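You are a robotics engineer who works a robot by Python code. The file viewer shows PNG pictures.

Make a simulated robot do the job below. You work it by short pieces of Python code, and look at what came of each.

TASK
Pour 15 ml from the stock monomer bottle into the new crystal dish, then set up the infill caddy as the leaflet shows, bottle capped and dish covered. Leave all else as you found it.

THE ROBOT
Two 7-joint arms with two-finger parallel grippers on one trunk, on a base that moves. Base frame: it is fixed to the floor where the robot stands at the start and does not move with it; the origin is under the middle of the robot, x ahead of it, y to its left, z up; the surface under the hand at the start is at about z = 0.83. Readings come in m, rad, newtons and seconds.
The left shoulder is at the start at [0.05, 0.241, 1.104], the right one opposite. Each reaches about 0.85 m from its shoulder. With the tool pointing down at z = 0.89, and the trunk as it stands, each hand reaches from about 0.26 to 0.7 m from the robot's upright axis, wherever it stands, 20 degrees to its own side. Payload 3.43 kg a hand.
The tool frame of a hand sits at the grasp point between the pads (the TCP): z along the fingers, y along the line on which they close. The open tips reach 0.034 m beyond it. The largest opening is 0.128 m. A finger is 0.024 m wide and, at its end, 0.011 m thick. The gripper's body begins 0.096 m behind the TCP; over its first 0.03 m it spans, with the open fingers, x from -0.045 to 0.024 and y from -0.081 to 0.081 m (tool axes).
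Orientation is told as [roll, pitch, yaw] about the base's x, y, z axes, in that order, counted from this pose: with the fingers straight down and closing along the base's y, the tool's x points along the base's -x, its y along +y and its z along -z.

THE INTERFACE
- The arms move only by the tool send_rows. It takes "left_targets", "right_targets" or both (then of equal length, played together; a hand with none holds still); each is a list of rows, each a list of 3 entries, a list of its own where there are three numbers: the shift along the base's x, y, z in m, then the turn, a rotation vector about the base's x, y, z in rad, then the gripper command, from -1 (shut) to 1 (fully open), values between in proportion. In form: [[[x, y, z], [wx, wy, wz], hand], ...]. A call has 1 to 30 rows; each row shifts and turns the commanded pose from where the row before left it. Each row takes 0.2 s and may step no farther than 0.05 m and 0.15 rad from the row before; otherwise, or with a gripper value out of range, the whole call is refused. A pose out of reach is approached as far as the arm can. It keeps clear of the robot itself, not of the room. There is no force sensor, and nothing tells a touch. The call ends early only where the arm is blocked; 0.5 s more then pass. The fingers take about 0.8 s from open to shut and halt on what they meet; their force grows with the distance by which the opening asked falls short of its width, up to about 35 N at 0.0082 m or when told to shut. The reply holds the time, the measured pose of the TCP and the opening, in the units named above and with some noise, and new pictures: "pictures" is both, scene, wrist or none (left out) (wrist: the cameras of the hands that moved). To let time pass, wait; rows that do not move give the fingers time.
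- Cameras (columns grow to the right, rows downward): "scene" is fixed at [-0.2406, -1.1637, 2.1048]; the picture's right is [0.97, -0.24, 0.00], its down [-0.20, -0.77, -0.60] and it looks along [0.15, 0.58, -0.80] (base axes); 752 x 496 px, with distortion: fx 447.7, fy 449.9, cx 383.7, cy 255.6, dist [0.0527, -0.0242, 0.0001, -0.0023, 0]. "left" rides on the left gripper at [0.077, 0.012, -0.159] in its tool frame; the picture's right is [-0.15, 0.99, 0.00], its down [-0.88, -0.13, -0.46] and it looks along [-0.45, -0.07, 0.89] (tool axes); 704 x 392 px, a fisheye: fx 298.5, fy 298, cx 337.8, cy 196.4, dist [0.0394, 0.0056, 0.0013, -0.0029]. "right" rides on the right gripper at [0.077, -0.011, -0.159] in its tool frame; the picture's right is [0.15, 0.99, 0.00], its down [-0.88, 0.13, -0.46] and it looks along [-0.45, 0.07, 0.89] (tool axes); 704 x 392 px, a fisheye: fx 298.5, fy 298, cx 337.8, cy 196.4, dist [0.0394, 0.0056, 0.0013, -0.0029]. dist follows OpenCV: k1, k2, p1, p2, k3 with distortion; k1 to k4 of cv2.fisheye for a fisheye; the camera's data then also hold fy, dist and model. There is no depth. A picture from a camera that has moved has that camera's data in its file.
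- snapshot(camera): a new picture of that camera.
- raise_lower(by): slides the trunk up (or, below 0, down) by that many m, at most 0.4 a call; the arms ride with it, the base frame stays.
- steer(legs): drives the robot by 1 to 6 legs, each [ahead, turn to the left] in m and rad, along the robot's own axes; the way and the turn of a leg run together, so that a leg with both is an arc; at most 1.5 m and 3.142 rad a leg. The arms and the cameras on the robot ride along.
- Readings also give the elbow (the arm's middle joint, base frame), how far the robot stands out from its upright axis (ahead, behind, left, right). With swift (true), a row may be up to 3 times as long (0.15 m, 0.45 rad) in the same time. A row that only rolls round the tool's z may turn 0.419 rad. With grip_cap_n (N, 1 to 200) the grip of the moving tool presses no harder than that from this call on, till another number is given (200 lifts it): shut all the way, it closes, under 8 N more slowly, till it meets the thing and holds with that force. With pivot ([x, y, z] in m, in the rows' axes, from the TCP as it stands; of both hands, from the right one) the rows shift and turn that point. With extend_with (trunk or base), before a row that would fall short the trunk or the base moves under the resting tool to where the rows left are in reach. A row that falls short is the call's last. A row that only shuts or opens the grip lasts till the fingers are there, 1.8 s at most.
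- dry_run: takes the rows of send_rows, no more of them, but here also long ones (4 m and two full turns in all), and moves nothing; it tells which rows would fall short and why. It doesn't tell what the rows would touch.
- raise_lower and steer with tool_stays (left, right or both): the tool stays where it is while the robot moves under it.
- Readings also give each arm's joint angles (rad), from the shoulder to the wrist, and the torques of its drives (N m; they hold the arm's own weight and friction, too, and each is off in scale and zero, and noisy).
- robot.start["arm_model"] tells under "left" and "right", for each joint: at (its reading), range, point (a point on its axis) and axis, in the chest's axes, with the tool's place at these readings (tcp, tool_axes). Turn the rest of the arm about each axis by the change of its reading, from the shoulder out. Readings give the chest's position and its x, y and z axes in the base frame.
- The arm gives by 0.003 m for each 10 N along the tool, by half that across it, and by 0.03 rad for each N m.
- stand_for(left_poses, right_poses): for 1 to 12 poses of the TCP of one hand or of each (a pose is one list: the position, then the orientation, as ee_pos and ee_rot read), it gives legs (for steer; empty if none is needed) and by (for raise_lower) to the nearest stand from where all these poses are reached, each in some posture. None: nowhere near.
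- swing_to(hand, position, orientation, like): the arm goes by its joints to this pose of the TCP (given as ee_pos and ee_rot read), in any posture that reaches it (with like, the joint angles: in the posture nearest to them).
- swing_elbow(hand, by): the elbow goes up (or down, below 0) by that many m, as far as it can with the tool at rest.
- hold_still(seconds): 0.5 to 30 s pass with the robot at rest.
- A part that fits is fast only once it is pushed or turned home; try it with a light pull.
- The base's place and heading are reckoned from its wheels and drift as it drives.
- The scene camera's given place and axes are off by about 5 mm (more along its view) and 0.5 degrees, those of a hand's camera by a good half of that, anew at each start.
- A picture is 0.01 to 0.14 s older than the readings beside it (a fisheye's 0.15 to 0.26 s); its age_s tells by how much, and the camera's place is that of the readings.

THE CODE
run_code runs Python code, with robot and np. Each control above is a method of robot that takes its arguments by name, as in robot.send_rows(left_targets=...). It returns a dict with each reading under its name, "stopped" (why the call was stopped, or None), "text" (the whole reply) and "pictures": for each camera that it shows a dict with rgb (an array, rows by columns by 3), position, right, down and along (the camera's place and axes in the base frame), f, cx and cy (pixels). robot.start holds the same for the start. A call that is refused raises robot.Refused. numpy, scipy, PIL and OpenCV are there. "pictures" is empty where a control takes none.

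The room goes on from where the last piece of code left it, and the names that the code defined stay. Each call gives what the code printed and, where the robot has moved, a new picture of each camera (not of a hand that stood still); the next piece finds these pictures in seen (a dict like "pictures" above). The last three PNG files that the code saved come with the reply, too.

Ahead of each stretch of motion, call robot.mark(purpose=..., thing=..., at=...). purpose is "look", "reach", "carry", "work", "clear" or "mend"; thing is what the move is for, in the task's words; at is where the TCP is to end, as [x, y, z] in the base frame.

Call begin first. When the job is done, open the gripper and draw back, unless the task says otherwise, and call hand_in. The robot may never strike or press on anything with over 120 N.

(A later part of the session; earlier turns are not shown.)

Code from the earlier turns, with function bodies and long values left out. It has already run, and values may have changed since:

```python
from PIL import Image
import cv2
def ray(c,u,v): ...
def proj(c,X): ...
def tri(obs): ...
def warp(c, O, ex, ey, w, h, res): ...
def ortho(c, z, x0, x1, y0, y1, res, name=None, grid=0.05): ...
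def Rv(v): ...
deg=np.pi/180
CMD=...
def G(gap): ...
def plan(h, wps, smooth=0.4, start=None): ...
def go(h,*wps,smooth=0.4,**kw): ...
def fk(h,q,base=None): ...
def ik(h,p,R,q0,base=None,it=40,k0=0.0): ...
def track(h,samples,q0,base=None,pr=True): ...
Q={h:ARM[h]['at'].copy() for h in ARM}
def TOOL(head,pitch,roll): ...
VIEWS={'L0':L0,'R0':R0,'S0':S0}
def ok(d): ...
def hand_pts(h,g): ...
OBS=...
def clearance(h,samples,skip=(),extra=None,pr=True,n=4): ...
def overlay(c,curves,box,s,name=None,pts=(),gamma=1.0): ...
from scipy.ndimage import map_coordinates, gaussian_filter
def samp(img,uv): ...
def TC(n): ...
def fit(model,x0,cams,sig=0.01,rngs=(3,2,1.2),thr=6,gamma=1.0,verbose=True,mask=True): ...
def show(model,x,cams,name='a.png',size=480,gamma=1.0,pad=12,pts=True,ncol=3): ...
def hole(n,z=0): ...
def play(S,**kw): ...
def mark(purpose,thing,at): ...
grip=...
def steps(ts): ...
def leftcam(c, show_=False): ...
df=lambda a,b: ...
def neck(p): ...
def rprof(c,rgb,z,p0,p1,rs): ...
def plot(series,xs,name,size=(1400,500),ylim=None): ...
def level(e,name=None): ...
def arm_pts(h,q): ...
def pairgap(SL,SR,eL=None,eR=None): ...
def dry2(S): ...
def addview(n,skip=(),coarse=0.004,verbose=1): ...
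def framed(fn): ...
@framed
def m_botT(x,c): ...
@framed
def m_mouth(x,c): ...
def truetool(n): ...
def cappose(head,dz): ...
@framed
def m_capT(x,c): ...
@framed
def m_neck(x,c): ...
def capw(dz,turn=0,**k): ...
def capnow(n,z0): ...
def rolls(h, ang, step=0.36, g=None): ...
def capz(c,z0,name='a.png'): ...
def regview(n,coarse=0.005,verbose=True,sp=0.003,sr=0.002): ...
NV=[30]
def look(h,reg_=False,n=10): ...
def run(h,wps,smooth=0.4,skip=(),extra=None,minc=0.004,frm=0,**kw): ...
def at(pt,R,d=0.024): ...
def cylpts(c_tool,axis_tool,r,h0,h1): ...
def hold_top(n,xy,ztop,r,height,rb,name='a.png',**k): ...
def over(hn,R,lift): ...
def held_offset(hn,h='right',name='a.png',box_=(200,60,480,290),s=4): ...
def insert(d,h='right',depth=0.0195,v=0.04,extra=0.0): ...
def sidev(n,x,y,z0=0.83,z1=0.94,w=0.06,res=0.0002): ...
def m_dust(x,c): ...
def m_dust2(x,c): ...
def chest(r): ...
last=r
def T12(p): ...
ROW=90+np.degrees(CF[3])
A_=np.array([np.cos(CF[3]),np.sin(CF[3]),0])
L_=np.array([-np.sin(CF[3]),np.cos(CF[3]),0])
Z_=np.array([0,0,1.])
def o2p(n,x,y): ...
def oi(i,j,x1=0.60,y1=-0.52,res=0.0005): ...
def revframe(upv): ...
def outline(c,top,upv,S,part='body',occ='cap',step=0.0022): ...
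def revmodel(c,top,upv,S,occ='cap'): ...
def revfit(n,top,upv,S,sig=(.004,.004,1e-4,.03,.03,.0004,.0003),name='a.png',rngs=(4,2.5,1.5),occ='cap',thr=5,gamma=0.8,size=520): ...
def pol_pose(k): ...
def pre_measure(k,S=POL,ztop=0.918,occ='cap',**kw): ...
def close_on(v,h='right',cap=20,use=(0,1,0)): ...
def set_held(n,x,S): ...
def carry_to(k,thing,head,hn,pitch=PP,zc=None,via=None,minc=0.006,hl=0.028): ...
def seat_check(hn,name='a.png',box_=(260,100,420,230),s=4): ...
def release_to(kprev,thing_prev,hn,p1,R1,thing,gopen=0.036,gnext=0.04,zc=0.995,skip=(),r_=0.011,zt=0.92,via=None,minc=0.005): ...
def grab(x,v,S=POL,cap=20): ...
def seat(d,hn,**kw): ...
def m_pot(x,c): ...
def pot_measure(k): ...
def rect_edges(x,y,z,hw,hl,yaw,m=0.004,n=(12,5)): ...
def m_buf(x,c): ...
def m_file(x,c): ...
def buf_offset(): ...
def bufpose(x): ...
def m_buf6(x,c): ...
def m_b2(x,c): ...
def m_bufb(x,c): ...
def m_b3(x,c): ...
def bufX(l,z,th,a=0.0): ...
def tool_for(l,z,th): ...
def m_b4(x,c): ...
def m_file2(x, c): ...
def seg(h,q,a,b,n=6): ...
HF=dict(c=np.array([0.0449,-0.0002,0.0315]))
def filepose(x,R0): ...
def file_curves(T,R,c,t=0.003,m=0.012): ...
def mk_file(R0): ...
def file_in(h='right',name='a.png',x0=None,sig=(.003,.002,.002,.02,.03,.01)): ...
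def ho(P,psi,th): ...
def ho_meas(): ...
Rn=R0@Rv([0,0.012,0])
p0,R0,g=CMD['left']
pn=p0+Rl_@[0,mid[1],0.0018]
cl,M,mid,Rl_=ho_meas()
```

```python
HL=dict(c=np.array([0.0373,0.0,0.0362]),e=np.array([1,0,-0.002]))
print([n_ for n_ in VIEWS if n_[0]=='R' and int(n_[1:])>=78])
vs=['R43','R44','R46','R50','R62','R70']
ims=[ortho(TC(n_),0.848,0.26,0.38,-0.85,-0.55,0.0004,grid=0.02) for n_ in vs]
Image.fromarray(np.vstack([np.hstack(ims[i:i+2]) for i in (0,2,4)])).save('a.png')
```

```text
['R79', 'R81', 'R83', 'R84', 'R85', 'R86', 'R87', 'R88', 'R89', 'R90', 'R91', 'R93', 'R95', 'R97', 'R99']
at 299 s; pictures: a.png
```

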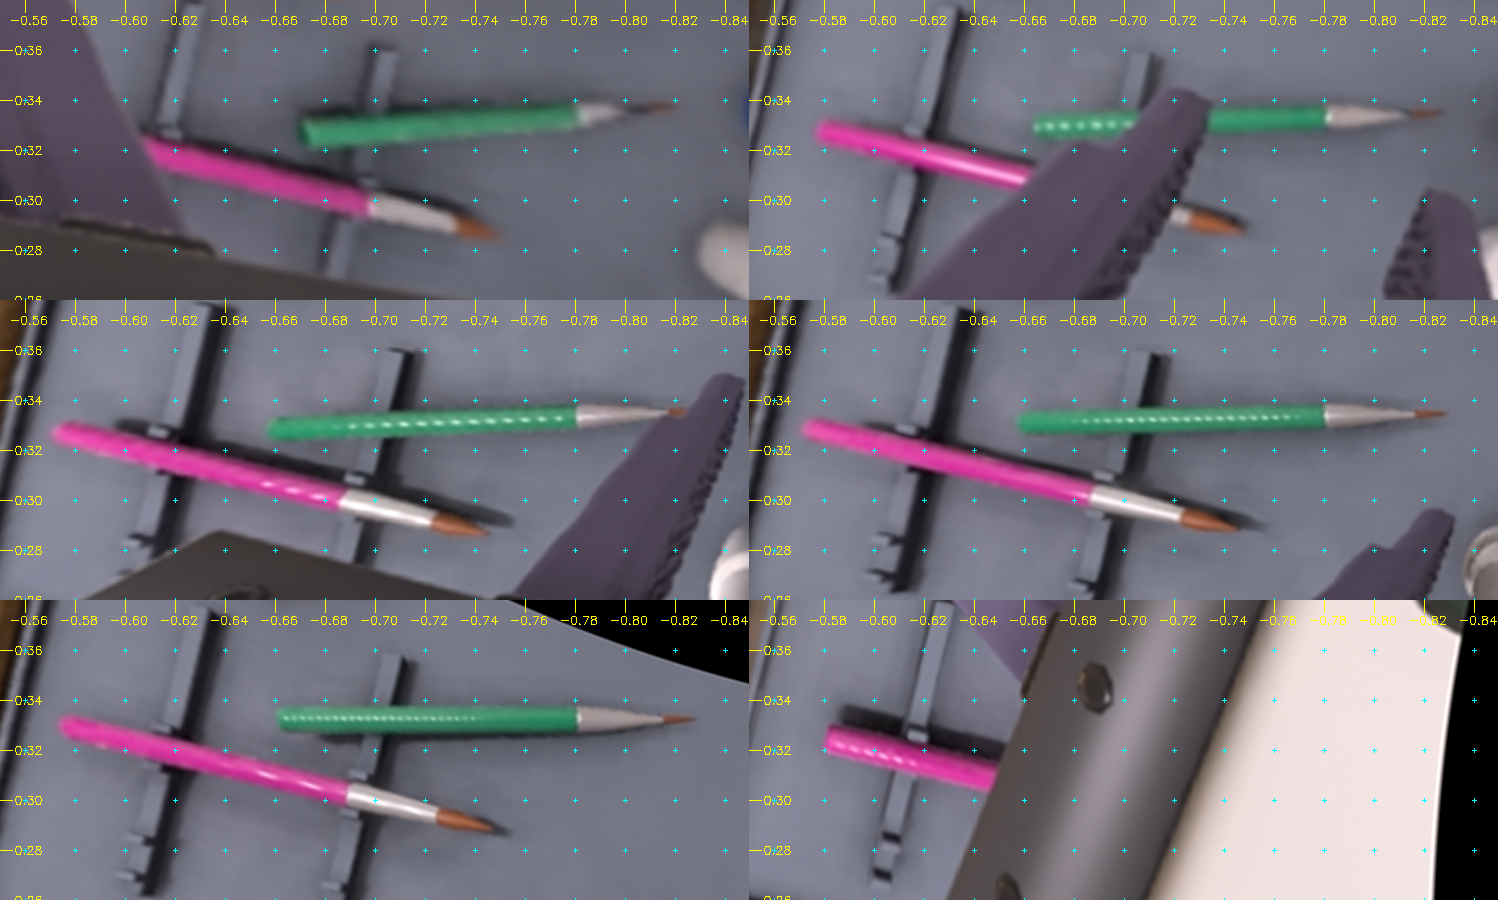

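```python
def opt(n,i,j,k):
    ox=(k%2)*750; oy=(k//2)*300; return (TC(n),*proj(TC(n),np.array([[0.38-(j-oy)*0.0004,-0.55-(i-ox)*0.0004,0.848]]))[0])
P3={}
for nm,ob in {'gb':[('R43',303,133,0),('R44',1034,126,1),('R46',269,430,2),('R50',1018,422,3),('R62',277,719,4)],
 'gf':[('R43',579,117,0),('R44',1326,118,1),('R46',576,417,2),('R50',1325,415,3),('R62',578,719,4)],
 'gt':[('R43',672,106,0),('R44',1446,113,1),('R50',1447,413,3),('R62',696,719,4)],
 'pb':[('R44',817,130,1),('R46',54,432,2),('R50',803,428,3),('R62',60,724,4),('R70',827,737,5)],
 'pf':[('R43',368,208,0),('R46',341,499,2),('R50',1091,494,3),('R62',348,795,4)],
 'pt':[('R43',502,237,0),('R44',1246,230,1),('R46',490,534,2),('R50',1241,528,3),('R62',495,828,4)]}.items():
    X,e=tri([opt(*o_) for o_ in ob]); P3[nm]=X; print(nm,X.round(4),np.abs(e).max())
for k in 'gp': print(k,np.linalg.norm(P3[k+'f']-P3[k+'b']),np.linalg.norm(P3[k+'t']-P3[k+'b']))
def rod(B,F,r0,r1,c,t0=0.04,t1=0.97,n=24):
    u=(F-B)/np.linalg.norm(F-B); t=np.linspace(t0,t1,n)[:,None]; X=B+t*(F-B); s=np.cross(u,X-c['position']); s/=np.linalg.norm(s,axis=1)[:,None]; r=r0+t*(r1-r0)
    return [X+r*s,X-r*s]
def m_rod(x,c): return rod(x[:3],x[3:6],x[6],x[7],c)
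RB={}
for k,vs,fn_ in (('g',['R43','R46','R50','R62','R89'],'a.png'),('p',['R43','R46','R50','R62','R44'],'b.png')):
    cams=[TC(n_) for n_ in vs]; x=fit(m_rod,np.r_[P3[k+'b'],P3[k+'f'],0.0042,0.0045],cams,sig=[.001]*6+[.001,.001],rngs=(3,2,1.2)); RB[k]=x; show(m_rod,x,cams,fn_,size=400)
```

```text
gb [ 0.3297 -0.6657  0.8573] 0.9
gf [ 0.3331 -0.7807  0.8486] 1.0
gt [ 0.3351 -0.8288  0.8394] 1.2
pb [ 0.3283 -0.5803  0.8549] 1.7
pf [ 0.3014 -0.6919  0.8555] 1.0
pt [ 0.2881 -0.7482  0.852 ] 1.0
g 0.11540058839205078 0.1642291187515555
p 0.11487563120158022 0.17273761156413597
fit [ 0.3294 -0.6656  0.8561  0.3333 -0.7807  0.8484  0.0048  0.0035] +- [0.1 1.  0.4 0.1 1.  0.4 0.1 0.1] n [48, 47, 43, 36, 30] med px 0.31
fit [ 0.3282 -0.5802  0.8523  0.3017 -0.692   0.8533  0.0044  0.005 ] +- [0.3 1.  0.6 0.3 1.  0.5 0.1 0.1] n [28, 44, 48, 44, 24] med px 0.25
at 299 s; pictures: a.png, b.png
```

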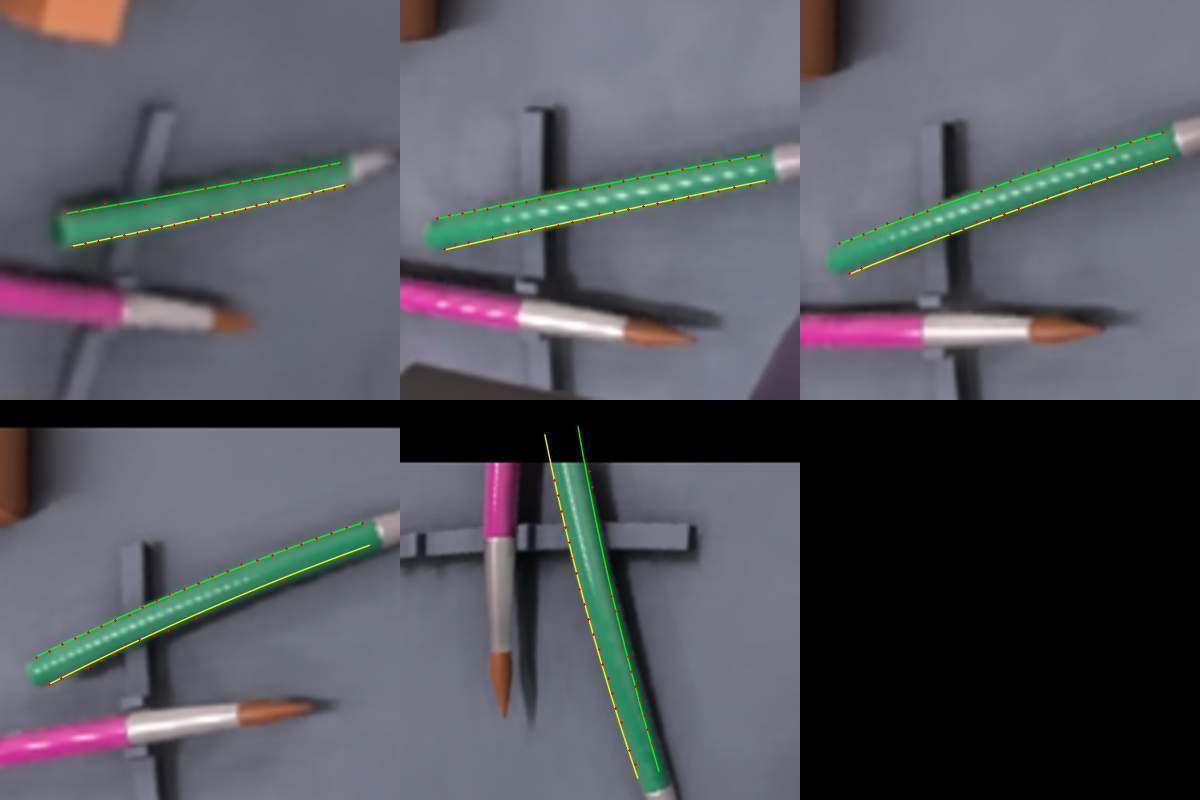

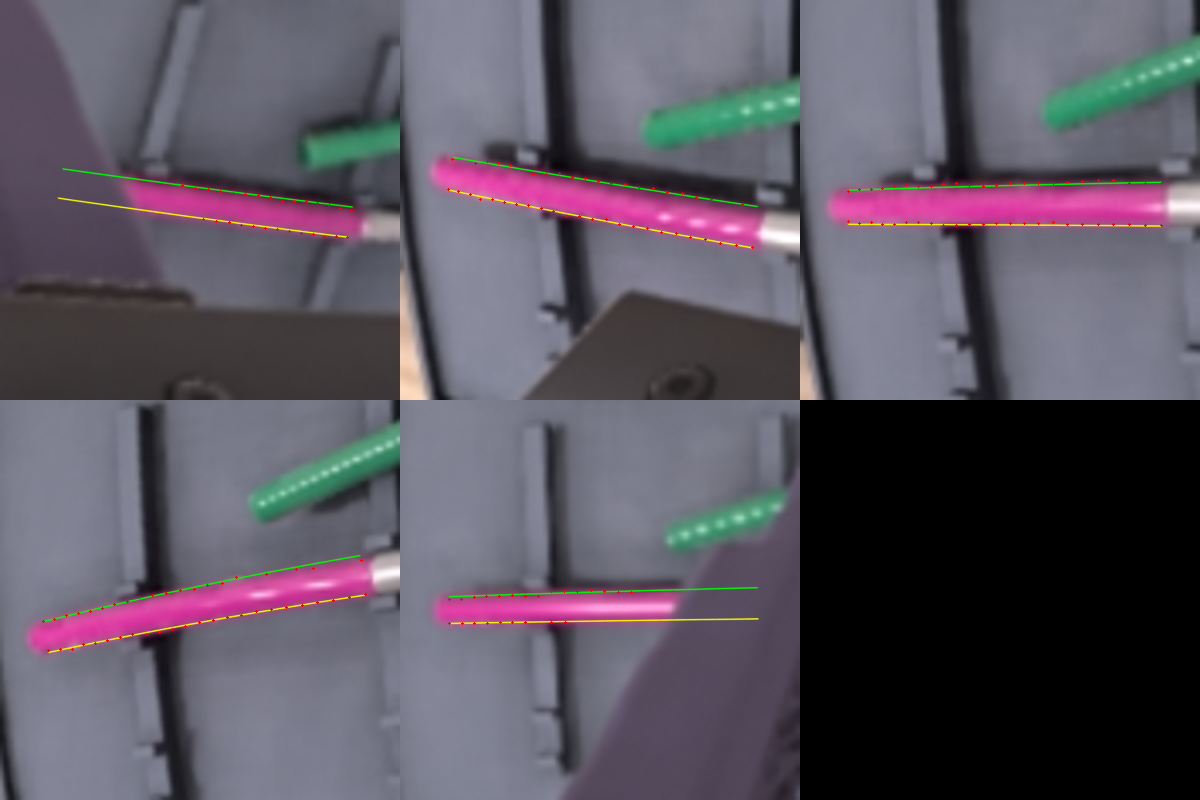

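```python
BR={'g':dict(B=np.array([0.3296,-0.6657,0.8568]),F=np.array([0.3332,-0.7807,0.8482]),L=0.164,s=0.076,hn='b2'),'p':dict(B=np.array([0.3283,-0.5802,0.8538]),F=np.array([0.3016,-0.692,0.854]),L=0.173,s=0.072,hn='b1')}
def brush_pick(k,pitch,low=0.8405):
    b=BR[k]; u=(b['B']-b['F'])/np.linalg.norm(b['B']-b['F']); gp=b['B']-u*b['s']; R=TOOL(np.degrees(np.arctan2(u[1],u[0])),pitch,180)
    # lower tip corner at z=low; the pad's crossing with the rod is centred on gp
    pr=pitch*deg; hgt=min(gp[2]-low,0.014); corner=gp-hgt*Z_; f=np.array([u[0],u[1],0]);f/=np.linalg.norm(f)
    corner=corner-f*0.5*(hgt/np.tan(pr)-hgt*np.tan(pr)); p=corner-R@[-0.012,0,0.034]
    return p,R,R.T@(b['B']-p),R.T@u
def brush_place(butt,u,head,hn,z):
    pit=np.degrees(np.arctan2(u[0],u[2])); R=TOOL(head,pit,0); w=R@u; ax=np.cross(w,-Z_); R=Rv(ax)@R
    return hole(hn)+Z_*z-R@butt,R
out=[]
for k in 'gp':
  for pit in (48,55,62):
    p1,R1,bt,u=brush_pick(k,pit); q1,t1,m1,w1=seg('right',Q['right'],CMD['right'][:2],(p1,R1))
    cl_=clearance('right',[[p1,R1,G(0.025)]],pr=False)
    for h2 in (-75,-60,-45,-30,-14):
        p2,R2=brush_place(bt,u,h2,BR[k]['hn'],-0.02); q2,t2,m2,w2=seg('right',q1,(p1+[0,0,.06],R1),(p2+[0,0,0.04],R2),n=10); q3,t3,m3,w3=seg('right',q2,(p2+[0,0,.04],R2),(p2,R2),n=2)
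        print(k,pit,h2,'trav %.2f marg %.2f %.2f err %.3f'%(t2,m1,min(m2,m3),max(w1,w2,w3)),q1.round(2),q3.round(2),'clear %.3f'%clearance('right',[[p2,R2,G(0.022)]],pr=False))
```

```text
g 48 -75 trav 2.04 marg 0.22 0.14 err 0.000 [ 1.33  1.2  -1.46  1.01 -0.82  1.78 -1.97] [ 2.12  0.1  -2.09  2.01 -1.47  1.73 -0.33] clear 0.035
g 48 -60 trav 1.98 marg 0.22 0.15 err 0.000 [ 1.33  1.2  -1.46  1.01 -0.82  1.78 -1.97] [ 2.12  0.19 -2.05  2.21 -1.65  1.72 -0.42] clear 0.037
g 48 -45 trav 1.92 marg 0.22 0.12 err 0.000 [ 1.33  1.2  -1.46  1.01 -0.82  1.78 -1.97] [ 2.07  0.32 -2.01  2.39 -1.86  1.73 -0.56] clear 0.040
g 48 -30 trav 1.94 marg 0.22 0.07 err 0.025 [ 1.33  1.2  -1.46  1.01 -0.82  1.78 -1.97] [ 2.11  0.41 -2.05  2.44 -2.    1.6  -0.79] clear 0.045
g 48 -14 trav 1.96 marg 0.22 0.14 err 0.072 [ 1.33  1.2  -1.46  1.01 -0.82  1.78 -1.97] [ 2.25  0.52 -2.19  2.37 -2.02  1.26 -1.16] clear 0.047
g 55 -75 trav 2.07 marg 0.13 0.15 err 0.000 [ 1.28  1.13 -1.44  0.85 -0.74  1.87 -2.04] [ 2.09  0.22 -2.02  2.03 -1.49  1.72 -0.39] clear 0.033
g 55 -60 trav 2.00 marg 0.13 0.17 err 0.000 [ 1.28  1.13 -1.44  0.85 -0.74  1.87 -2.04] [ 2.08  0.32 -1.97  2.2  -1.65  1.71 -0.52] clear 0.035
g 55 -45 trav 1.93 marg 0.13 0.15 err 0.000 [ 1.28  1.13 -1.44  0.85 -0.74  1.87 -2.04] [ 2.03  0.45 -1.92  2.36 -1.82  1.71 -0.7 ] clear 0.039
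g 55 -30 trav 1.88 marg 0.13 0.02 err 0.002 [ 1.28  1.13 -1.44  0.85 -0.74  1.87 -2.04] [ 1.93  0.63 -1.84  2.49 -2.    1.7  -0.98] clear 0.043
g 55 -14 trav 1.92 marg 0.13 0.12 err 0.048 [ 1.28  1.13 -1.44  0.85 -0.74  1.87 -2.04] [ 2.12  0.71 -2.01  2.39 -1.94  1.35 -1.36] clear 0.045
g 62 -75 trav 2.13 marg 0.02 0.16 err 0.000 [ 1.23  1.05 -1.43  0.67 -0.66  1.98 -2.11] [ 2.05  0.34 -1.95  2.04 -1.49  1.7  -0.46] clear 0.031
g 62 -60 trav 2.05 marg 0.02 0.15 err 0.000 [ 1.23  1.05 -1.43  0.67 -0.66  1.98 -2.11] [ 2.03  0.43 -1.9   2.19 -1.63  1.69 -0.63] clear 0.033
g 62 -45 trav 1.97 marg 0.02 0.14 err 0.000 [ 1.23  1.05 -1.43  0.67 -0.66  1.98 -2.11] [ 1.98  0.55 -1.84  2.32 -1.76  1.68 -0.84] clear 0.037
g 62 -30 trav 1.92 marg 0.02 0.08 err 0.000 [ 1.23  1.05 -1.43  0.67 -0.66  1.98 -2.11] [ 1.89  0.7  -1.75  2.43 -1.89  1.65 -1.11] clear 0.042
g 62 -14 trav 1.89 marg 0.02 0.04 err 0.007 [ 1.23  1.05 -1.43  0.67 -0.66  1.98 -2.11] [ 1.8   0.87 -1.66  2.48 -1.96  1.55 -1.49] clear 0.044
p 48 -75 trav 1.86 marg 0.43 0.15 err 0.000 [ 1.28  1.52 -1.49  1.69 -0.75  1.28 -1.59] [ 2.09  0.05 -2.03  1.91 -1.43  1.72 -0.36] clear 0.031
p 48 -60 trav 1.73 marg 0.43 0.18 err 0.000 [ 1.28  1.52 -1.49  1.69 -0.75  1.28 -1.59] [ 2.09  0.13 -1.99  2.09 -1.59  1.7  -0.46] clear 0.032
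p 48 -45 trav 1.62 marg 0.43 0.20 err 0.000 [ 1.28  1.52 -1.49  1.69 -0.75  1.28 -1.59] [ 2.05  0.24 -1.95  2.27 -1.78  1.69 -0.6 ] clear 0.034
p 48 -30 trav 1.49 marg 0.43 0.09 err 0.000 [ 1.28  1.52 -1.49  1.69 -0.75  1.28 -1.59] [ 1.97  0.41 -1.89  2.42 -1.98  1.69 -0.82] clear 0.039
p 48 -14 trav 1.38 marg 0.43 0.06 err 0.022 [ 1.28  1.52 -1.49  1.69 -0.75  1.28 -1.59] [ 1.97  0.56 -1.9   2.46 -2.09  1.52 -1.15] clear 0.042
p 55 -75 trav 1.84 marg 0.44 0.16 err 0.000 [ 1.2   1.5  -1.48  1.62 -0.61  1.3  -1.72] [ 2.05  0.16 -1.96  1.93 -1.45  1.71 -0.41] clear 0.029
p 55 -60 trav 1.72 marg 0.44 0.19 err 0.000 [ 1.2   1.5  -1.48  1.62 -0.61  1.3  -1.72] [ 2.04  0.24 -1.92  2.09 -1.59  1.69 -0.55] clear 0.030
p 55 -45 trav 1.61 marg 0.44 0.21 err 0.000 [ 1.2   1.5  -1.48  1.62 -0.61  1.3  -1.72] [ 2.    0.35 -1.86  2.24 -1.75  1.68 -0.73] clear 0.033
p 55 -30 trav 1.48 marg 0.44 0.14 err 0.000 [ 1.2   1.5  -1.48  1.62 -0.61  1.3  -1.72] [ 1.92  0.5  -1.79  2.37 -1.9   1.66 -0.97] clear 0.037
p 55 -14 trav 1.34 marg 0.44 0.04 err 0.000 [ 1.2   1.5  -1.48  1.62 -0.61  1.3  -1.72] [ 1.78  0.69 -1.68  2.47 -2.04  1.61 -1.31] clear 0.041
p 62 -75 trav 1.83 marg 0.46 0.17 err 0.000 [ 1.12  1.48 -1.47  1.54 -0.47  1.33 -1.85] [ 2.    0.28 -1.88  1.95 -1.47  1.7  -0.47] clear 0.027
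p 62 -60 trav 1.71 marg 0.46 0.20 err 0.000 [ 1.12  1.48 -1.47  1.54 -0.47  1.33 -1.85] [ 1.98  0.35 -1.84  2.08 -1.58  1.68 -0.64] clear 0.028
p 62 -45 trav 1.60 marg 0.46 0.23 err 0.000 [ 1.12  1.48 -1.47  1.54 -0.47  1.33 -1.85] [ 1.94  0.44 -1.79  2.2  -1.7   1.66 -0.85] clear 0.031
p 62 -30 trav 1.48 marg 0.46 0.21 err 0.000 [ 1.12  1.48 -1.47  1.54 -0.47  1.33 -1.85] [ 1.87  0.56 -1.72  2.3  -1.81  1.64 -1.1 ] clear 0.036
p 62 -14 trav 1.35 marg 0.46 0.13 err 0.000 [ 1.12  1.48 -1.47  1.54 -0.47  1.33 -1.85] [ 1.77  0.7  -1.62  2.38 -1.89  1.58 -1.43] clear 0.040
at 299 s; pictures: none, as the robot has not moved
```

```python
pg,Rg,btg,ug=brush_pick('g',55)
p0,R0,g0=CMD['right']; pw=pg-0.07*Rg[:,2]+[0,0,0.04]
SR=plan('right',[dict(p=p0-0.05*R0[:,2],v=0.12),dict(p=pw+[0.02,0.06,0.04],R=Rg,g=G(0.026),w=0.6),dict(p=pw,v=0.15)],0.5)
Rs=TOOL(ROW,0,180); Hs=hole('slot'); ph=Hs+Z_*(0.0139+0.008)-Rs@HL['c']; pl0,Rl0,_=CMD['left']
SL=plan('left',[dict(T=0.7),dict(p=ph+[0.0,0,0.05],R=Rs,v=0.12,w=0.5),dict(p=ph,v=0.08)],0.5)
fl=np.array([HL['c']+[a,0,b] for a in np.linspace(-.089,.089,19) for b in(-.014,.014)])
OBS['buf2']=(*(hole('buf')+L_*0.035)[:2],0.014,0.872); OBS['buf3']=(*(hole('buf')-L_*0.035)[:2],0.014,0.872)
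clearance('right',SR); clearance('left',[[a,b,G(0.003)] for a,b,_ in SL],extra=fl); track('right',SR,Q['right']); track('left',SL,Q['left'])
pairgap(SL,SR,eL=fl); print(len(SL),len(SR)); dd=dry2({'left':SL,'right':SR})
```

```text
right clear: shelf1 -0.085@18, shelf2 0.042@18, purple 0.065@0, dust 0.075@0
left clear: gold 0.024@9, black 0.031@10, desk 0.034@21, purple 0.038@8
right err 0.0184 margin 0.03 minelbz 1.11 q [ 1.85  1.03 -2.36  0.64 -0.31  1.98 -2.21] elbow [ 0.12 -0.79  1.13]
left err 0.0000 margin 0.29 minelbz 1.18 q [ 1.84 -0.11 -1.67  1.52  1.85 -1.46 -0.  ] elbow [ 0.38 -0.14  1.18]
hand-hand 0.007@0 arm 0.179@0
22 19
22 right hand would fall short: row 17, 18, 19 (row 17: joint 3, 6 at its end (1 is at the shoulder); short by 0.011 m and 0.0 rad; no clear posture reaches the last pose from here; it does with the base 0.1 m ahead and 0.0 to the left; it does with the tool turned by [-0.175, -0.105, -0.157] rad about the base axes; with extend_with the robot looks for a place from which the rows are in reach)
at 299 s; pictures: scene
```

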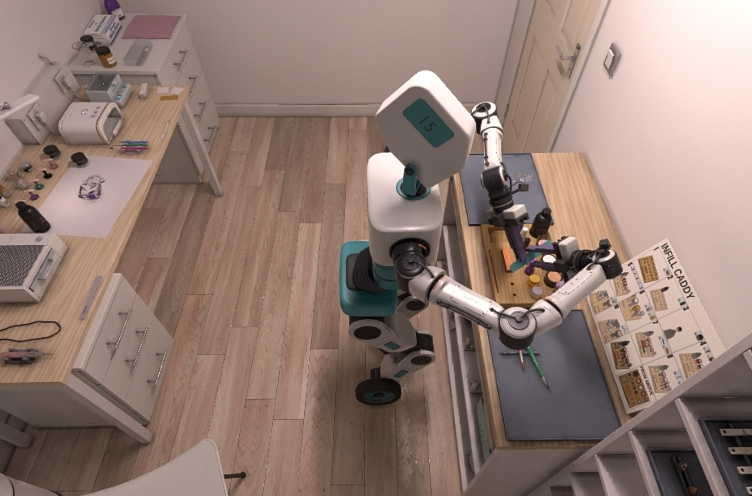

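```python
def plane_dir(n,uvs):
    c=TC(n); out=[]
    for u,v in uvs:
        d=ray(c,u,v); out.append(np.degrees(np.arctan2(d@L_,d@A_)))
    return (c['position']@A_,c['position']@L_),np.round(out,1)
obs={'R46':[(452,138),(560,153),(680,177)],'R50':[(455,80),(540,50),(640,8)],'R44':[(470,108),(560,96),(670,82)],'S4':[(620,418),(740,342)],'R58':[(480,243),(530,281),(600,330)]}
Am=[];bm=[]
for n_,uv in obs.items():
    o_,ang=plane_dir(n_,uv); print(n_,np.round(o_,3),ang); t=ang.mean()*deg; nn=np.array([-np.sin(t),np.cos(t)]); Am.append(nn); bm.append(nn@o_)
sol=np.linalg.lstsq(np.array(Am),np.array(bm),rcond=None)[0]; print('corner a,l',sol,np.array(Am)@sol-bm)
Cn=A_*sol[0]+L_*sol[1]
ims=[overlay(TC(n_),[np.linspace(Cn+Z_*0.8,Cn+Z_*1.15,20),np.linspace(Cn+Z_*0.83,Cn+A_*0.3+Z_*0.83,20)],(380,0,704,392),1.3) for n_ in ['R46','R50','R58']]
Image.fromarray(np.hstack(ims)).save('a.png')
print([np.linalg.norm(fk('right',Q['right'])[2][i]-fk('right',Q['right'])[0]).round(3) for i in range(7)])
```

```text
R46 [ 0.555 -0.759] [-87.  -86.8 -86.8]
R50 [ 0.495 -0.757] [-65.7 -65.2 -63. ]
R44 [ 0.499 -0.665] [-73.4 -75.5 -76. ]
S4 [ 0.031 -1.194] [30.9 29.3]
R58 [ 0.663 -0.712] [-119.2 -118.5 -117. ]
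corner a,l [ 0.5612 -0.8915] [-0.0012  0.0021  0.0016 -0.0041 -0.0048]
[np.float64(0.414), np.float64(0.425), np.float64(0.386), np.float64(0.36), np.float64(0.302), np.float64(0.236), np.float64(0.181)]
at 299 s; pictures: a.png
```

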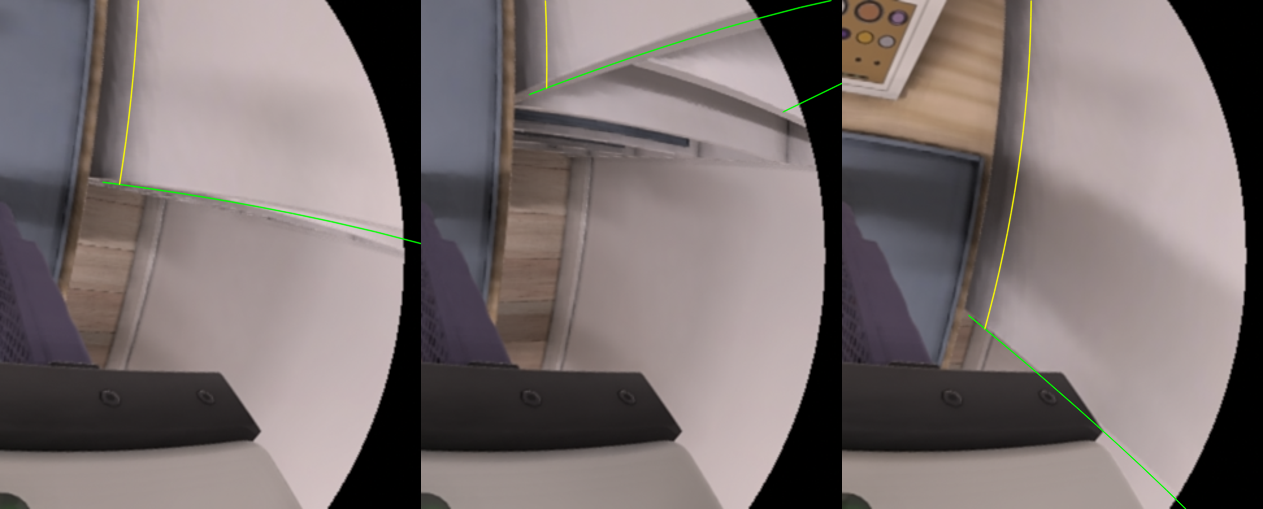

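```python
OBS.pop('shelf1');OBS.pop('shelf2')
def shelf_d(W):
    da=0.556-W@A_; dl=W@L_+0.885; return np.where((da>0)&(dl>0),np.hypot(da,dl),np.maximum(da,dl)).min()
def shelf_clear(S,q):
    best=9
    for p,R,g in S:
        q,_=ik('right',p,R,q,k0=0.15); wc=fk('right',q)[2][5]
        best=min(best,shelf_d(hand_pts('right',g)@R.T+p),shelf_d(arm_pts('right',q))-0.05,shelf_d(wc[None])-0.075)
    return best
for pit in (28,34,40):
  for side in (0,12):
    p1,R1,bt,u=brush_pick('g',pit); ax=R1@u; B=p1+R1@bt; M=Rv(ax*side*deg*-1); 
    if (M@R1)[:,2]@A_<R1[:,2]@A_: M=M.T
    p1=B+M@(p1-B); R1=M@R1
    q1,t1,m1,w1=seg('right',Q['right'],CMD['right'][:2],(p1,R1)); sc=shelf_clear([[p1,R1,G(0.025)]],q1)
    for h2 in (-90,-75,-60):
        p2,R2=brush_place(bt,u,h2,'b2',-0.02); q2,t2,m2,w2=seg('right',q1,(p1+[0,0,.06],R1),(p2+[0,0,0.04],R2),n=10); q3,t3,m3,w3=seg('right',q2,(p2+[0,0,.04],R2),(p2,R2),n=2)
        Wp=hand_pts('right',G(0.022))@R2.T+p2
        print(pit,side,h2,'shelf %.3f trav %.2f marg %.2f %.2f err %.3f'%(sc,t2,m1,min(m2,m3),max(w1,w2,w3)),q3.round(2),'clear %.3f lowest %.3f'%(clearance('right',[[p2,R2,G(0.022)]],pr=False),Wp[-27:,2].min()))
```

```text
28 0 -90 shelf 0.051 trav 2.14 marg 0.28 0.08 err 0.000 [ 2.07 -0.26 -2.32  1.67 -1.27  1.88 -0.23] clear 0.023 lowest 0.889
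28 0 -75 shelf 0.051 trav 2.05 marg 0.28 0.09 err 0.000 [ 2.12 -0.22 -2.26  1.91 -1.43  1.82 -0.2 ] clear 0.034 lowest 0.889
28 0 -60 shelf 0.051 trav 2.03 marg 0.28 0.10 err 0.000 [ 2.16 -0.18 -2.24  2.15 -1.62  1.78 -0.17] clear 0.039 lowest 0.889
28 12 -90 shelf 0.059 trav 2.33 marg 0.34 0.08 err 0.000 [ 2.07 -0.26 -2.32  1.67 -1.27  1.88 -0.23] clear 0.023 lowest 0.889
28 12 -75 shelf 0.059 trav 2.24 marg 0.34 0.10 err 0.000 [ 2.12 -0.23 -2.26  1.91 -1.43  1.82 -0.2 ] clear 0.034 lowest 0.889
28 12 -60 shelf 0.059 trav 2.20 marg 0.34 0.12 err 0.000 [ 2.16 -0.19 -2.24  2.15 -1.62  1.78 -0.17] clear 0.039 lowest 0.889
34 0 -90 shelf 0.029 trav 2.12 marg 0.30 0.09 err 0.000 [ 2.1  -0.18 -2.27  1.71 -1.27  1.83 -0.24] clear 0.032 lowest 0.908
34 0 -75 shelf 0.029 trav 2.03 marg 0.30 0.11 err 0.000 [ 2.14 -0.14 -2.21  1.95 -1.44  1.78 -0.24] clear 0.035 lowest 0.908
34 0 -60 shelf 0.029 trav 2.00 marg 0.30 0.11 err 0.000 [ 2.16 -0.08 -2.19  2.18 -1.64  1.76 -0.24] clear 0.039 lowest 0.908
34 12 -90 shelf 0.037 trav 2.32 marg 0.35 0.07 err 0.000 [ 2.09 -0.17 -2.26  1.71 -1.28  1.84 -0.24] clear 0.032 lowest 0.908
34 12 -75 shelf 0.037 trav 2.19 marg 0.35 0.08 err 0.000 [ 2.14 -0.14 -2.22  1.95 -1.44  1.78 -0.24] clear 0.035 lowest 0.908
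34 12 -60 shelf 0.037 trav 2.10 marg 0.35 0.11 err 0.000 [ 2.16 -0.08 -2.19  2.18 -1.63  1.75 -0.24] clear 0.039 lowest 0.908
40 0 -90 shelf 0.009 trav 2.09 marg 0.31 0.09 err 0.000 [ 2.1  -0.08 -2.21  1.76 -1.3   1.81 -0.25] clear 0.032 lowest 0.928
40 0 -75 shelf 0.009 trav 2.02 marg 0.31 0.12 err 0.000 [ 2.14 -0.04 -2.16  1.98 -1.45  1.76 -0.27] clear 0.035 lowest 0.928
40 0 -60 shelf 0.009 trav 1.99 marg 0.31 0.13 err 0.000 [ 2.15  0.04 -2.13  2.19 -1.65  1.74 -0.31] clear 0.038 lowest 0.928
40 12 -90 shelf 0.016 trav 2.28 marg 0.36 0.09 err 0.000 [ 2.1  -0.08 -2.21  1.76 -1.29  1.8  -0.25] clear 0.032 lowest 0.928
40 12 -75 shelf 0.016 trav 2.17 marg 0.36 0.12 err 0.000 [ 2.14 -0.04 -2.16  1.98 -1.45  1.75 -0.27] clear 0.035 lowest 0.928
40 12 -60 shelf 0.016 trav 2.06 marg 0.36 0.09 err 0.000 [ 2.16  0.03 -2.13  2.19 -1.64  1.73 -0.31] clear 0.038 lowest 0.928
at 299 s; pictures: none, as the robot has not moved
```

```python
pg,Rg,btg,ug=brush_pick('g',32)
pw=A_*0.45+L_*(-0.545)+Z_*0.975; Rw=TOOL(ROW+5,38,180)
SR=plan('right',[dict(p=p0-0.05*R0[:,2],v=0.12),dict(p=pw,R=Rw,g=G(0.026),w=0.5,v=0.15)],0.5)
clearance('right',SR); print('shelf',shelf_clear(SR,Q['right'])); track('right',SR,Q['right'])
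gmin=pairgap(SL[2:],SR[2:],eL=fl); dd=dry2({'left':SL,'right':SR})
assert ok(dd) and gmin>0.006
mark('carry','file',ph-[0,0,0.022])
play({'left':SL,'right':SR})
def slot_meas(name='a.png'):
    nl=look('left',True); nr=look('right',True); pl_,Rl_=truetool(nl); cams=[TC(nl),TC(nr)]
    T=pl_+Rl_@HL['c']; e=Rl_@HL['e']; Rf_=np.stack([e,Rl_[:,2],np.cross(e,Rl_[:,2])],1)
    for s in (-1,1):
        w=T+s*0.08*e+0.0139*Rl_[:,2]-Hs; print('model end %+d: a %.1f l %.1f z %.1f'%(s,w@A_*1000,w@L_*1000,w[2]*1000))
    sl=rect_edges(*Hs,0.0026,0.0905,ROW*deg,m=0)
    ims=[]
    for c_ in cams:
        cur=file_curves(T,Rf_,c_,t=0.0035,m=0.0); uv=proj(c_,np.vstack(cur+sl)); uv=uv[(uv[:,1]>-5)&(uv[:,1]<300)]; cen=(uv.min(0)+uv.max(0))/2; hh=int((uv[:,1].max()-max(uv[:,1].min(),0))/2+8); b=(int(cen[0])-hh//2,int(cen[1])-hh,int(cen[0])+hh//2,int(cen[1])+hh)
        for cv_ in ([],cur+sl): ims.append(cv2.resize(overlay(c_,cv_,b,800/(2*hh)),(400,800)))
    Image.fromarray(np.hstack(ims)).save(name); return T,Rf_,cams
T,Rf_,cams=slot_meas()
```

```text
right clear: purple 0.064@0, dust 0.075@0, ysmall 0.081@0, wsmall 0.086@0
shelf 0.14144787317249696
right err 0.0000 margin 0.25 minelbz 1.11 q [ 1.7   1.46 -1.52  1.83 -0.88  1.52 -1.22] elbow [-0.01 -0.81  1.11]
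hand-hand 0.020@0 arm 0.159@18
22 every row is in reach
left t 304.2 pos [ 0.3294 -0.4367  0.9179] err [-0.8676 -1.6035  0.7717] roterr [-0.0029 -0.0075 -0.0037] gap 0.0031 q [ 1.83 -0.11 -1.65  1.52  1.83 -1.48  0.01] elb [ 0.39 -0.14  1.18]
right t 304.2 pos [ 0.3084 -0.6357  0.974 ] err [-0.7441 -0.1255 -1.    ] roterr [ 0.0066 -0.0018 -0.0006] gap 0.0279 q [ 1.51  1.46 -1.32  1.83 -0.9   1.53 -1.21] elb [-0.01 -0.81  1.1 ]
L101 reg 6 [-1.   0.2  0.3 -0.  -0.   2.5] med px 0.09
R102 reg 12 [ 0.4  2.   0.   0.  -0.   0.7] med px 0.06
model end -1: a -2.2 l -82.1 z 7.4
model end +1: a -2.1 l 77.9 z 7.5
at 304 s; pictures: scene, right, left, a.png
```

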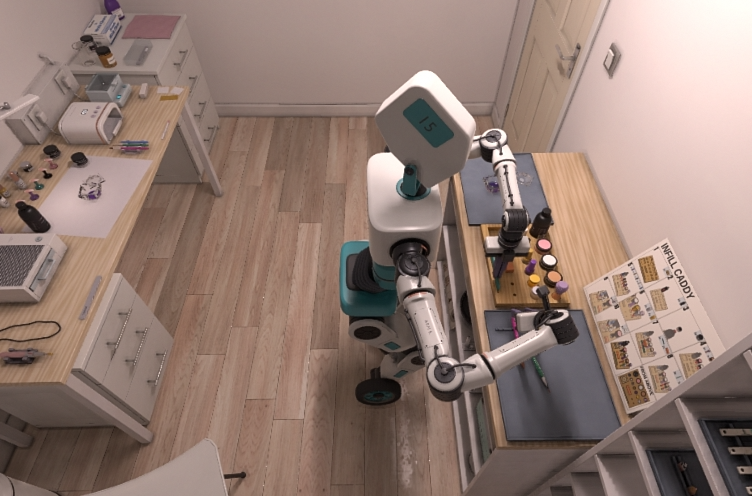

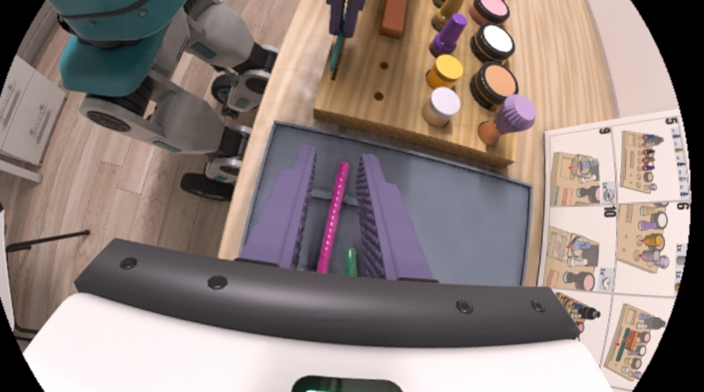

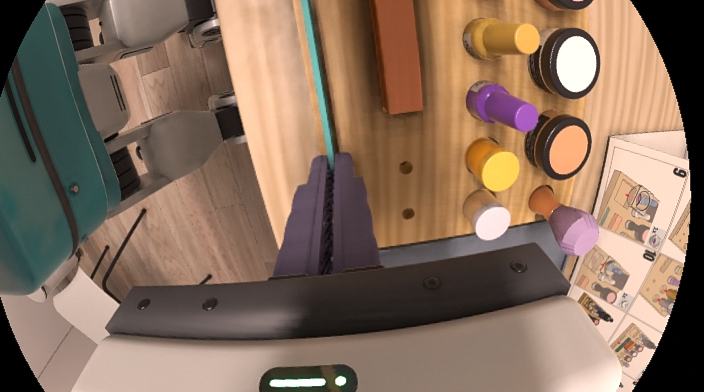

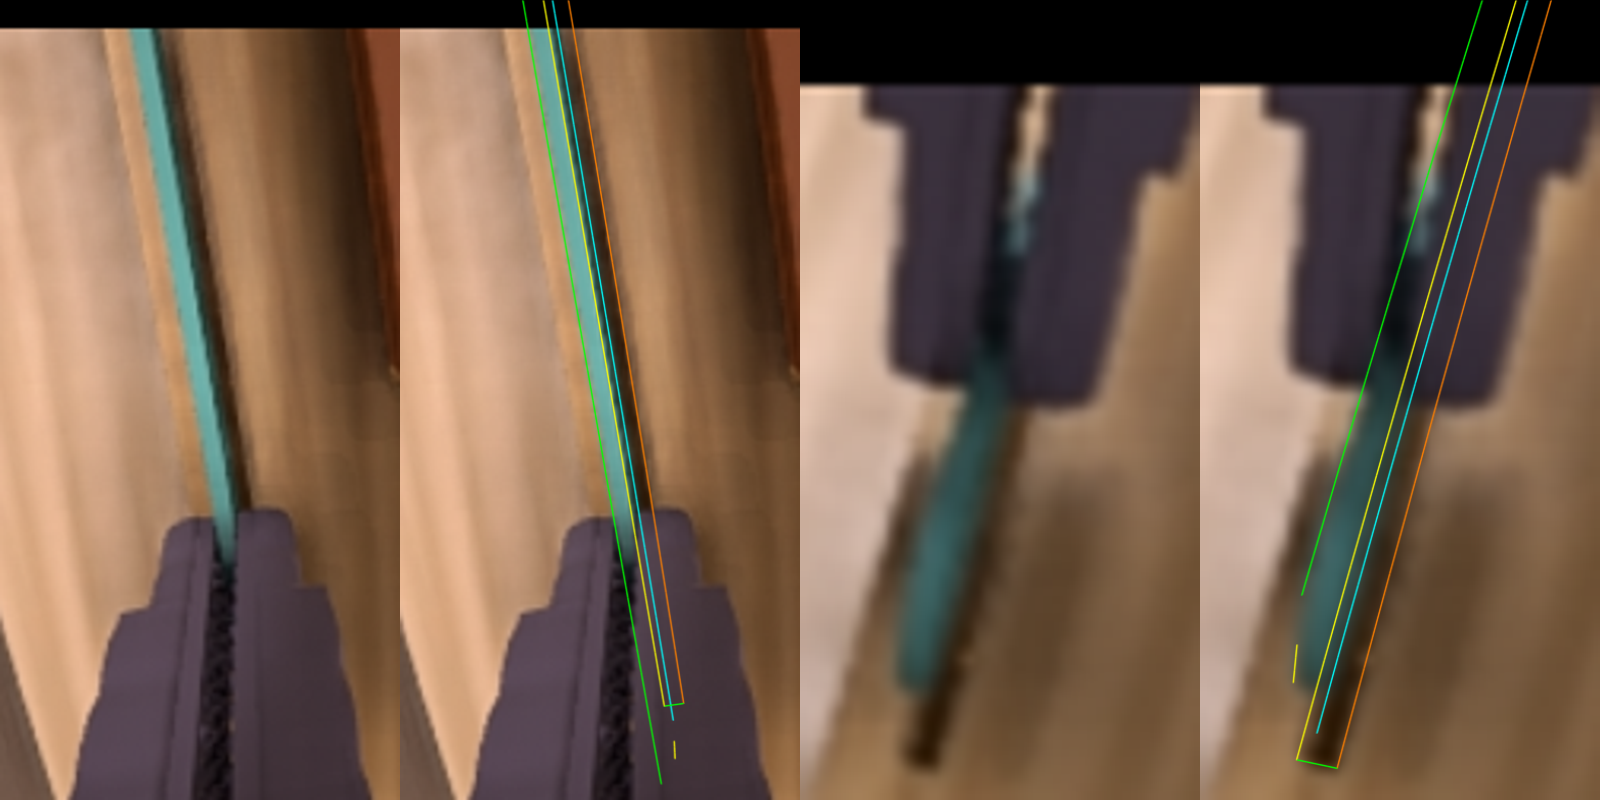

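```python
def slot_prof(c_,ls,name=None):
    aa=np.arange(-0.016,0.012,0.0001); res=[]
    for l in ls:
        X=Hs+L_*np.linspace(l-0.004,l+0.004,9)[:,None,None]+A_*aa[None,:,None]; uv=proj(c_,X.reshape(-1,3)).reshape(9,-1,2)
        pr=np.stack([samp(c_['rgb'][...,k].astype(float),uv) for k in range(3)],-1).mean(0); teal=pr[:,1]-pr[:,0]; lum=pr[:,0]
        gt=np.gradient(gaussian_filter(teal,2)); gl=np.gradient(gaussian_filter(lum,2)); i0=gt.argmax(); gg=np.gradient(gaussian_filter(pr[:,1]+pr[:,2],2)); i1=i0+gg[i0:i0+90].argmin(); i2=i1+10+gl[i1+10:i1+70].argmax()
        res.append((l,aa[i0],aa[i1],aa[min(i2,len(aa)-1)]))
    return np.array(res)
cl_,cr_=cams; ac=(cl_['position']-Hs)@A_; zc_=(cl_['position']-Hs)[2]; print('left cam a,z',ac,zc_)
rs=slot_prof(cl_,np.arange(-0.01,0.075,0.014)); zb=0.0075; zt=zb+0.0278
for l,e0,e1,e2 in rs: 
    f0=ac+(e0-ac)*(zc_-zt)/zc_; f1=ac+(e1-ac)*(zc_-zb)/zc_; print('l %.0f file faces %.1f %.1f (t %.1f, mid %.1f) slot far edge %.1f -> file mid rel slot %.1f'%(l*1e3,f0*1e3,f1*1e3,(f1-f0)*1e3,(f0+f1)*500,e2*1e3,(f0+f1)*500-(e2*1e3-2.6)))
ims=[warp(c_,Hs+L_*0.10-A_*0.025,A_,-L_,0.05,0.21,0.00025) for c_ in cams]
for im in ims:
    for a in(-2.6,2.6): i=int((25+a)*4); im[::6,i]=(255,255,0)
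    for l in(-90.5,90.5): j=int((100-l)*4); im[j,::6]=(255,255,0)
Image.fromarray(np.hstack(ims)).save('a.png'); print((cr_['position']-Hs)@A_,(cr_['position']-Hs)@L_,(cr_['position']-Hs)[2])
```

```text
left cam a,z 0.010665884916973073 0.21652040348343693
l -10 file faces -3.8 -1.8 (t 2.0, mid -2.8) slot far edge 2.8 -> file mid rel slot -3.0
l 4 file faces -3.8 -1.6 (t 2.2, mid -2.7) slot far edge 2.6 -> file mid rel slot -2.7
l 18 file faces -3.8 -1.8 (t 2.0, mid -2.8) slot far edge 2.8 -> file mid rel slot -3.0
l 32 file faces -3.8 -1.6 (t 2.2, mid -2.7) slot far edge 2.5 -> file mid rel slot -2.6
l 46 file faces -3.8 -1.7 (t 2.1, mid -2.7) slot far edge 2.7 -> file mid rel slot -2.8
l 60 file faces -3.7 -1.7 (t 2.0, mid -2.7) slot far edge 2.6 -> file mid rel slot -2.7
l 74 file faces -3.7 -1.6 (t 2.1, mid -2.6) slot far edge -0.2 -> file mid rel slot 0.2
0.020231258144919176 -0.2746348136470635 0.2797984544837371
at 304 s; pictures: a.png
```

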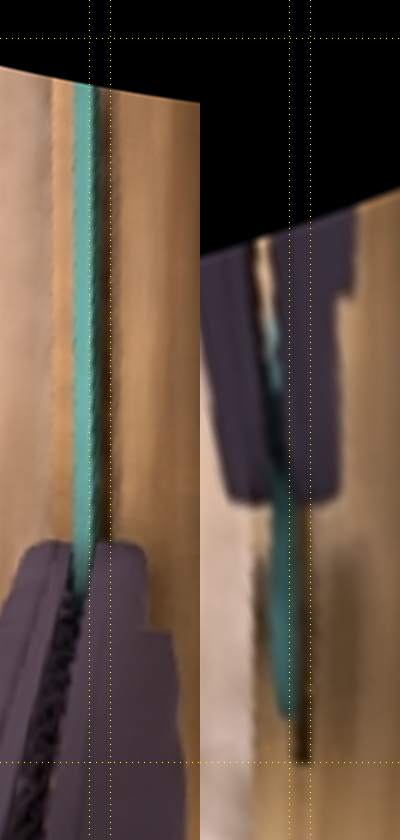

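```python
def slot_off(zb):
    T,Rf_,cams=slot_meas('b.png'); cl_=cams[0]; ac=(cl_['position']-Hs)@A_; zc_=(cl_['position']-Hs)[2]; zt=zb+0.0278; rs=slot_prof(cl_,np.arange(-0.01,0.065,0.012)); o=[]
    for l,e0,e1,e2 in rs:
        f0=ac+(e0-ac)*(zc_-zt)/zc_; o.append((l,f0+0.0018,e2-0.0026))
    o=np.array(o); print('l',(o[:,0]*1e3).round(0),'file mid',(o[:,1]*1e3).round(1),'slot mid',(o[:,2]*1e3).round(1))
    ims=[warp(c_,Hs+L_*0.10-A_*0.025,A_,-L_,0.05,0.21,0.00025) for c_ in cams]
    for im in ims:
        for a in(-2.6,2.6): i=int((25+a)*4); im[::6,i]=(255,255,0)
        for l in(-90.5,90.5): j=int((100-l)*4); im[j,::6]=(255,255,0)
    Image.fromarray(np.hstack(ims)).save('a.png'); return o
p0=CMD['left'][0]
go('left',dict(p=p0+A_*0.0020+L_*0.0018-Z_*0.004,v=0.02),smooth=0.2)
o=slot_off(0.0035)
```

```text
left t 305.4 pos [ 0.3336 -0.4348  0.9133] err [ 0.9651 -0.9824  0.1717] roterr [-0.0029 -0.0075 -0.0037] gap 0.0031 q [ 1.82 -0.1  -1.66  1.53  1.82 -1.47  0.  ] elb [ 0.39 -0.14  1.18]
L103 reg 0 [0. 0. 0. 0. 0. 0.] med px nan
R104 reg 10 [ 0.3  1.9 -0.  -0.  -0.   1. ] med px 0.10
model end -1: a 0.9 l -80.2 z 3.5
model end +1: a 1.4 l 79.8 z 3.6
l [-10.   2.  14.  26.  38.  50.  62.] file mid [1.2 1.3 1.3 1.4 1.4 1.4 1.5] slot mid [0.4 4.9 0.5 5.3 0.4 0.6 5.2]
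at 305 s; pictures: scene, left, b.png, a.png
```

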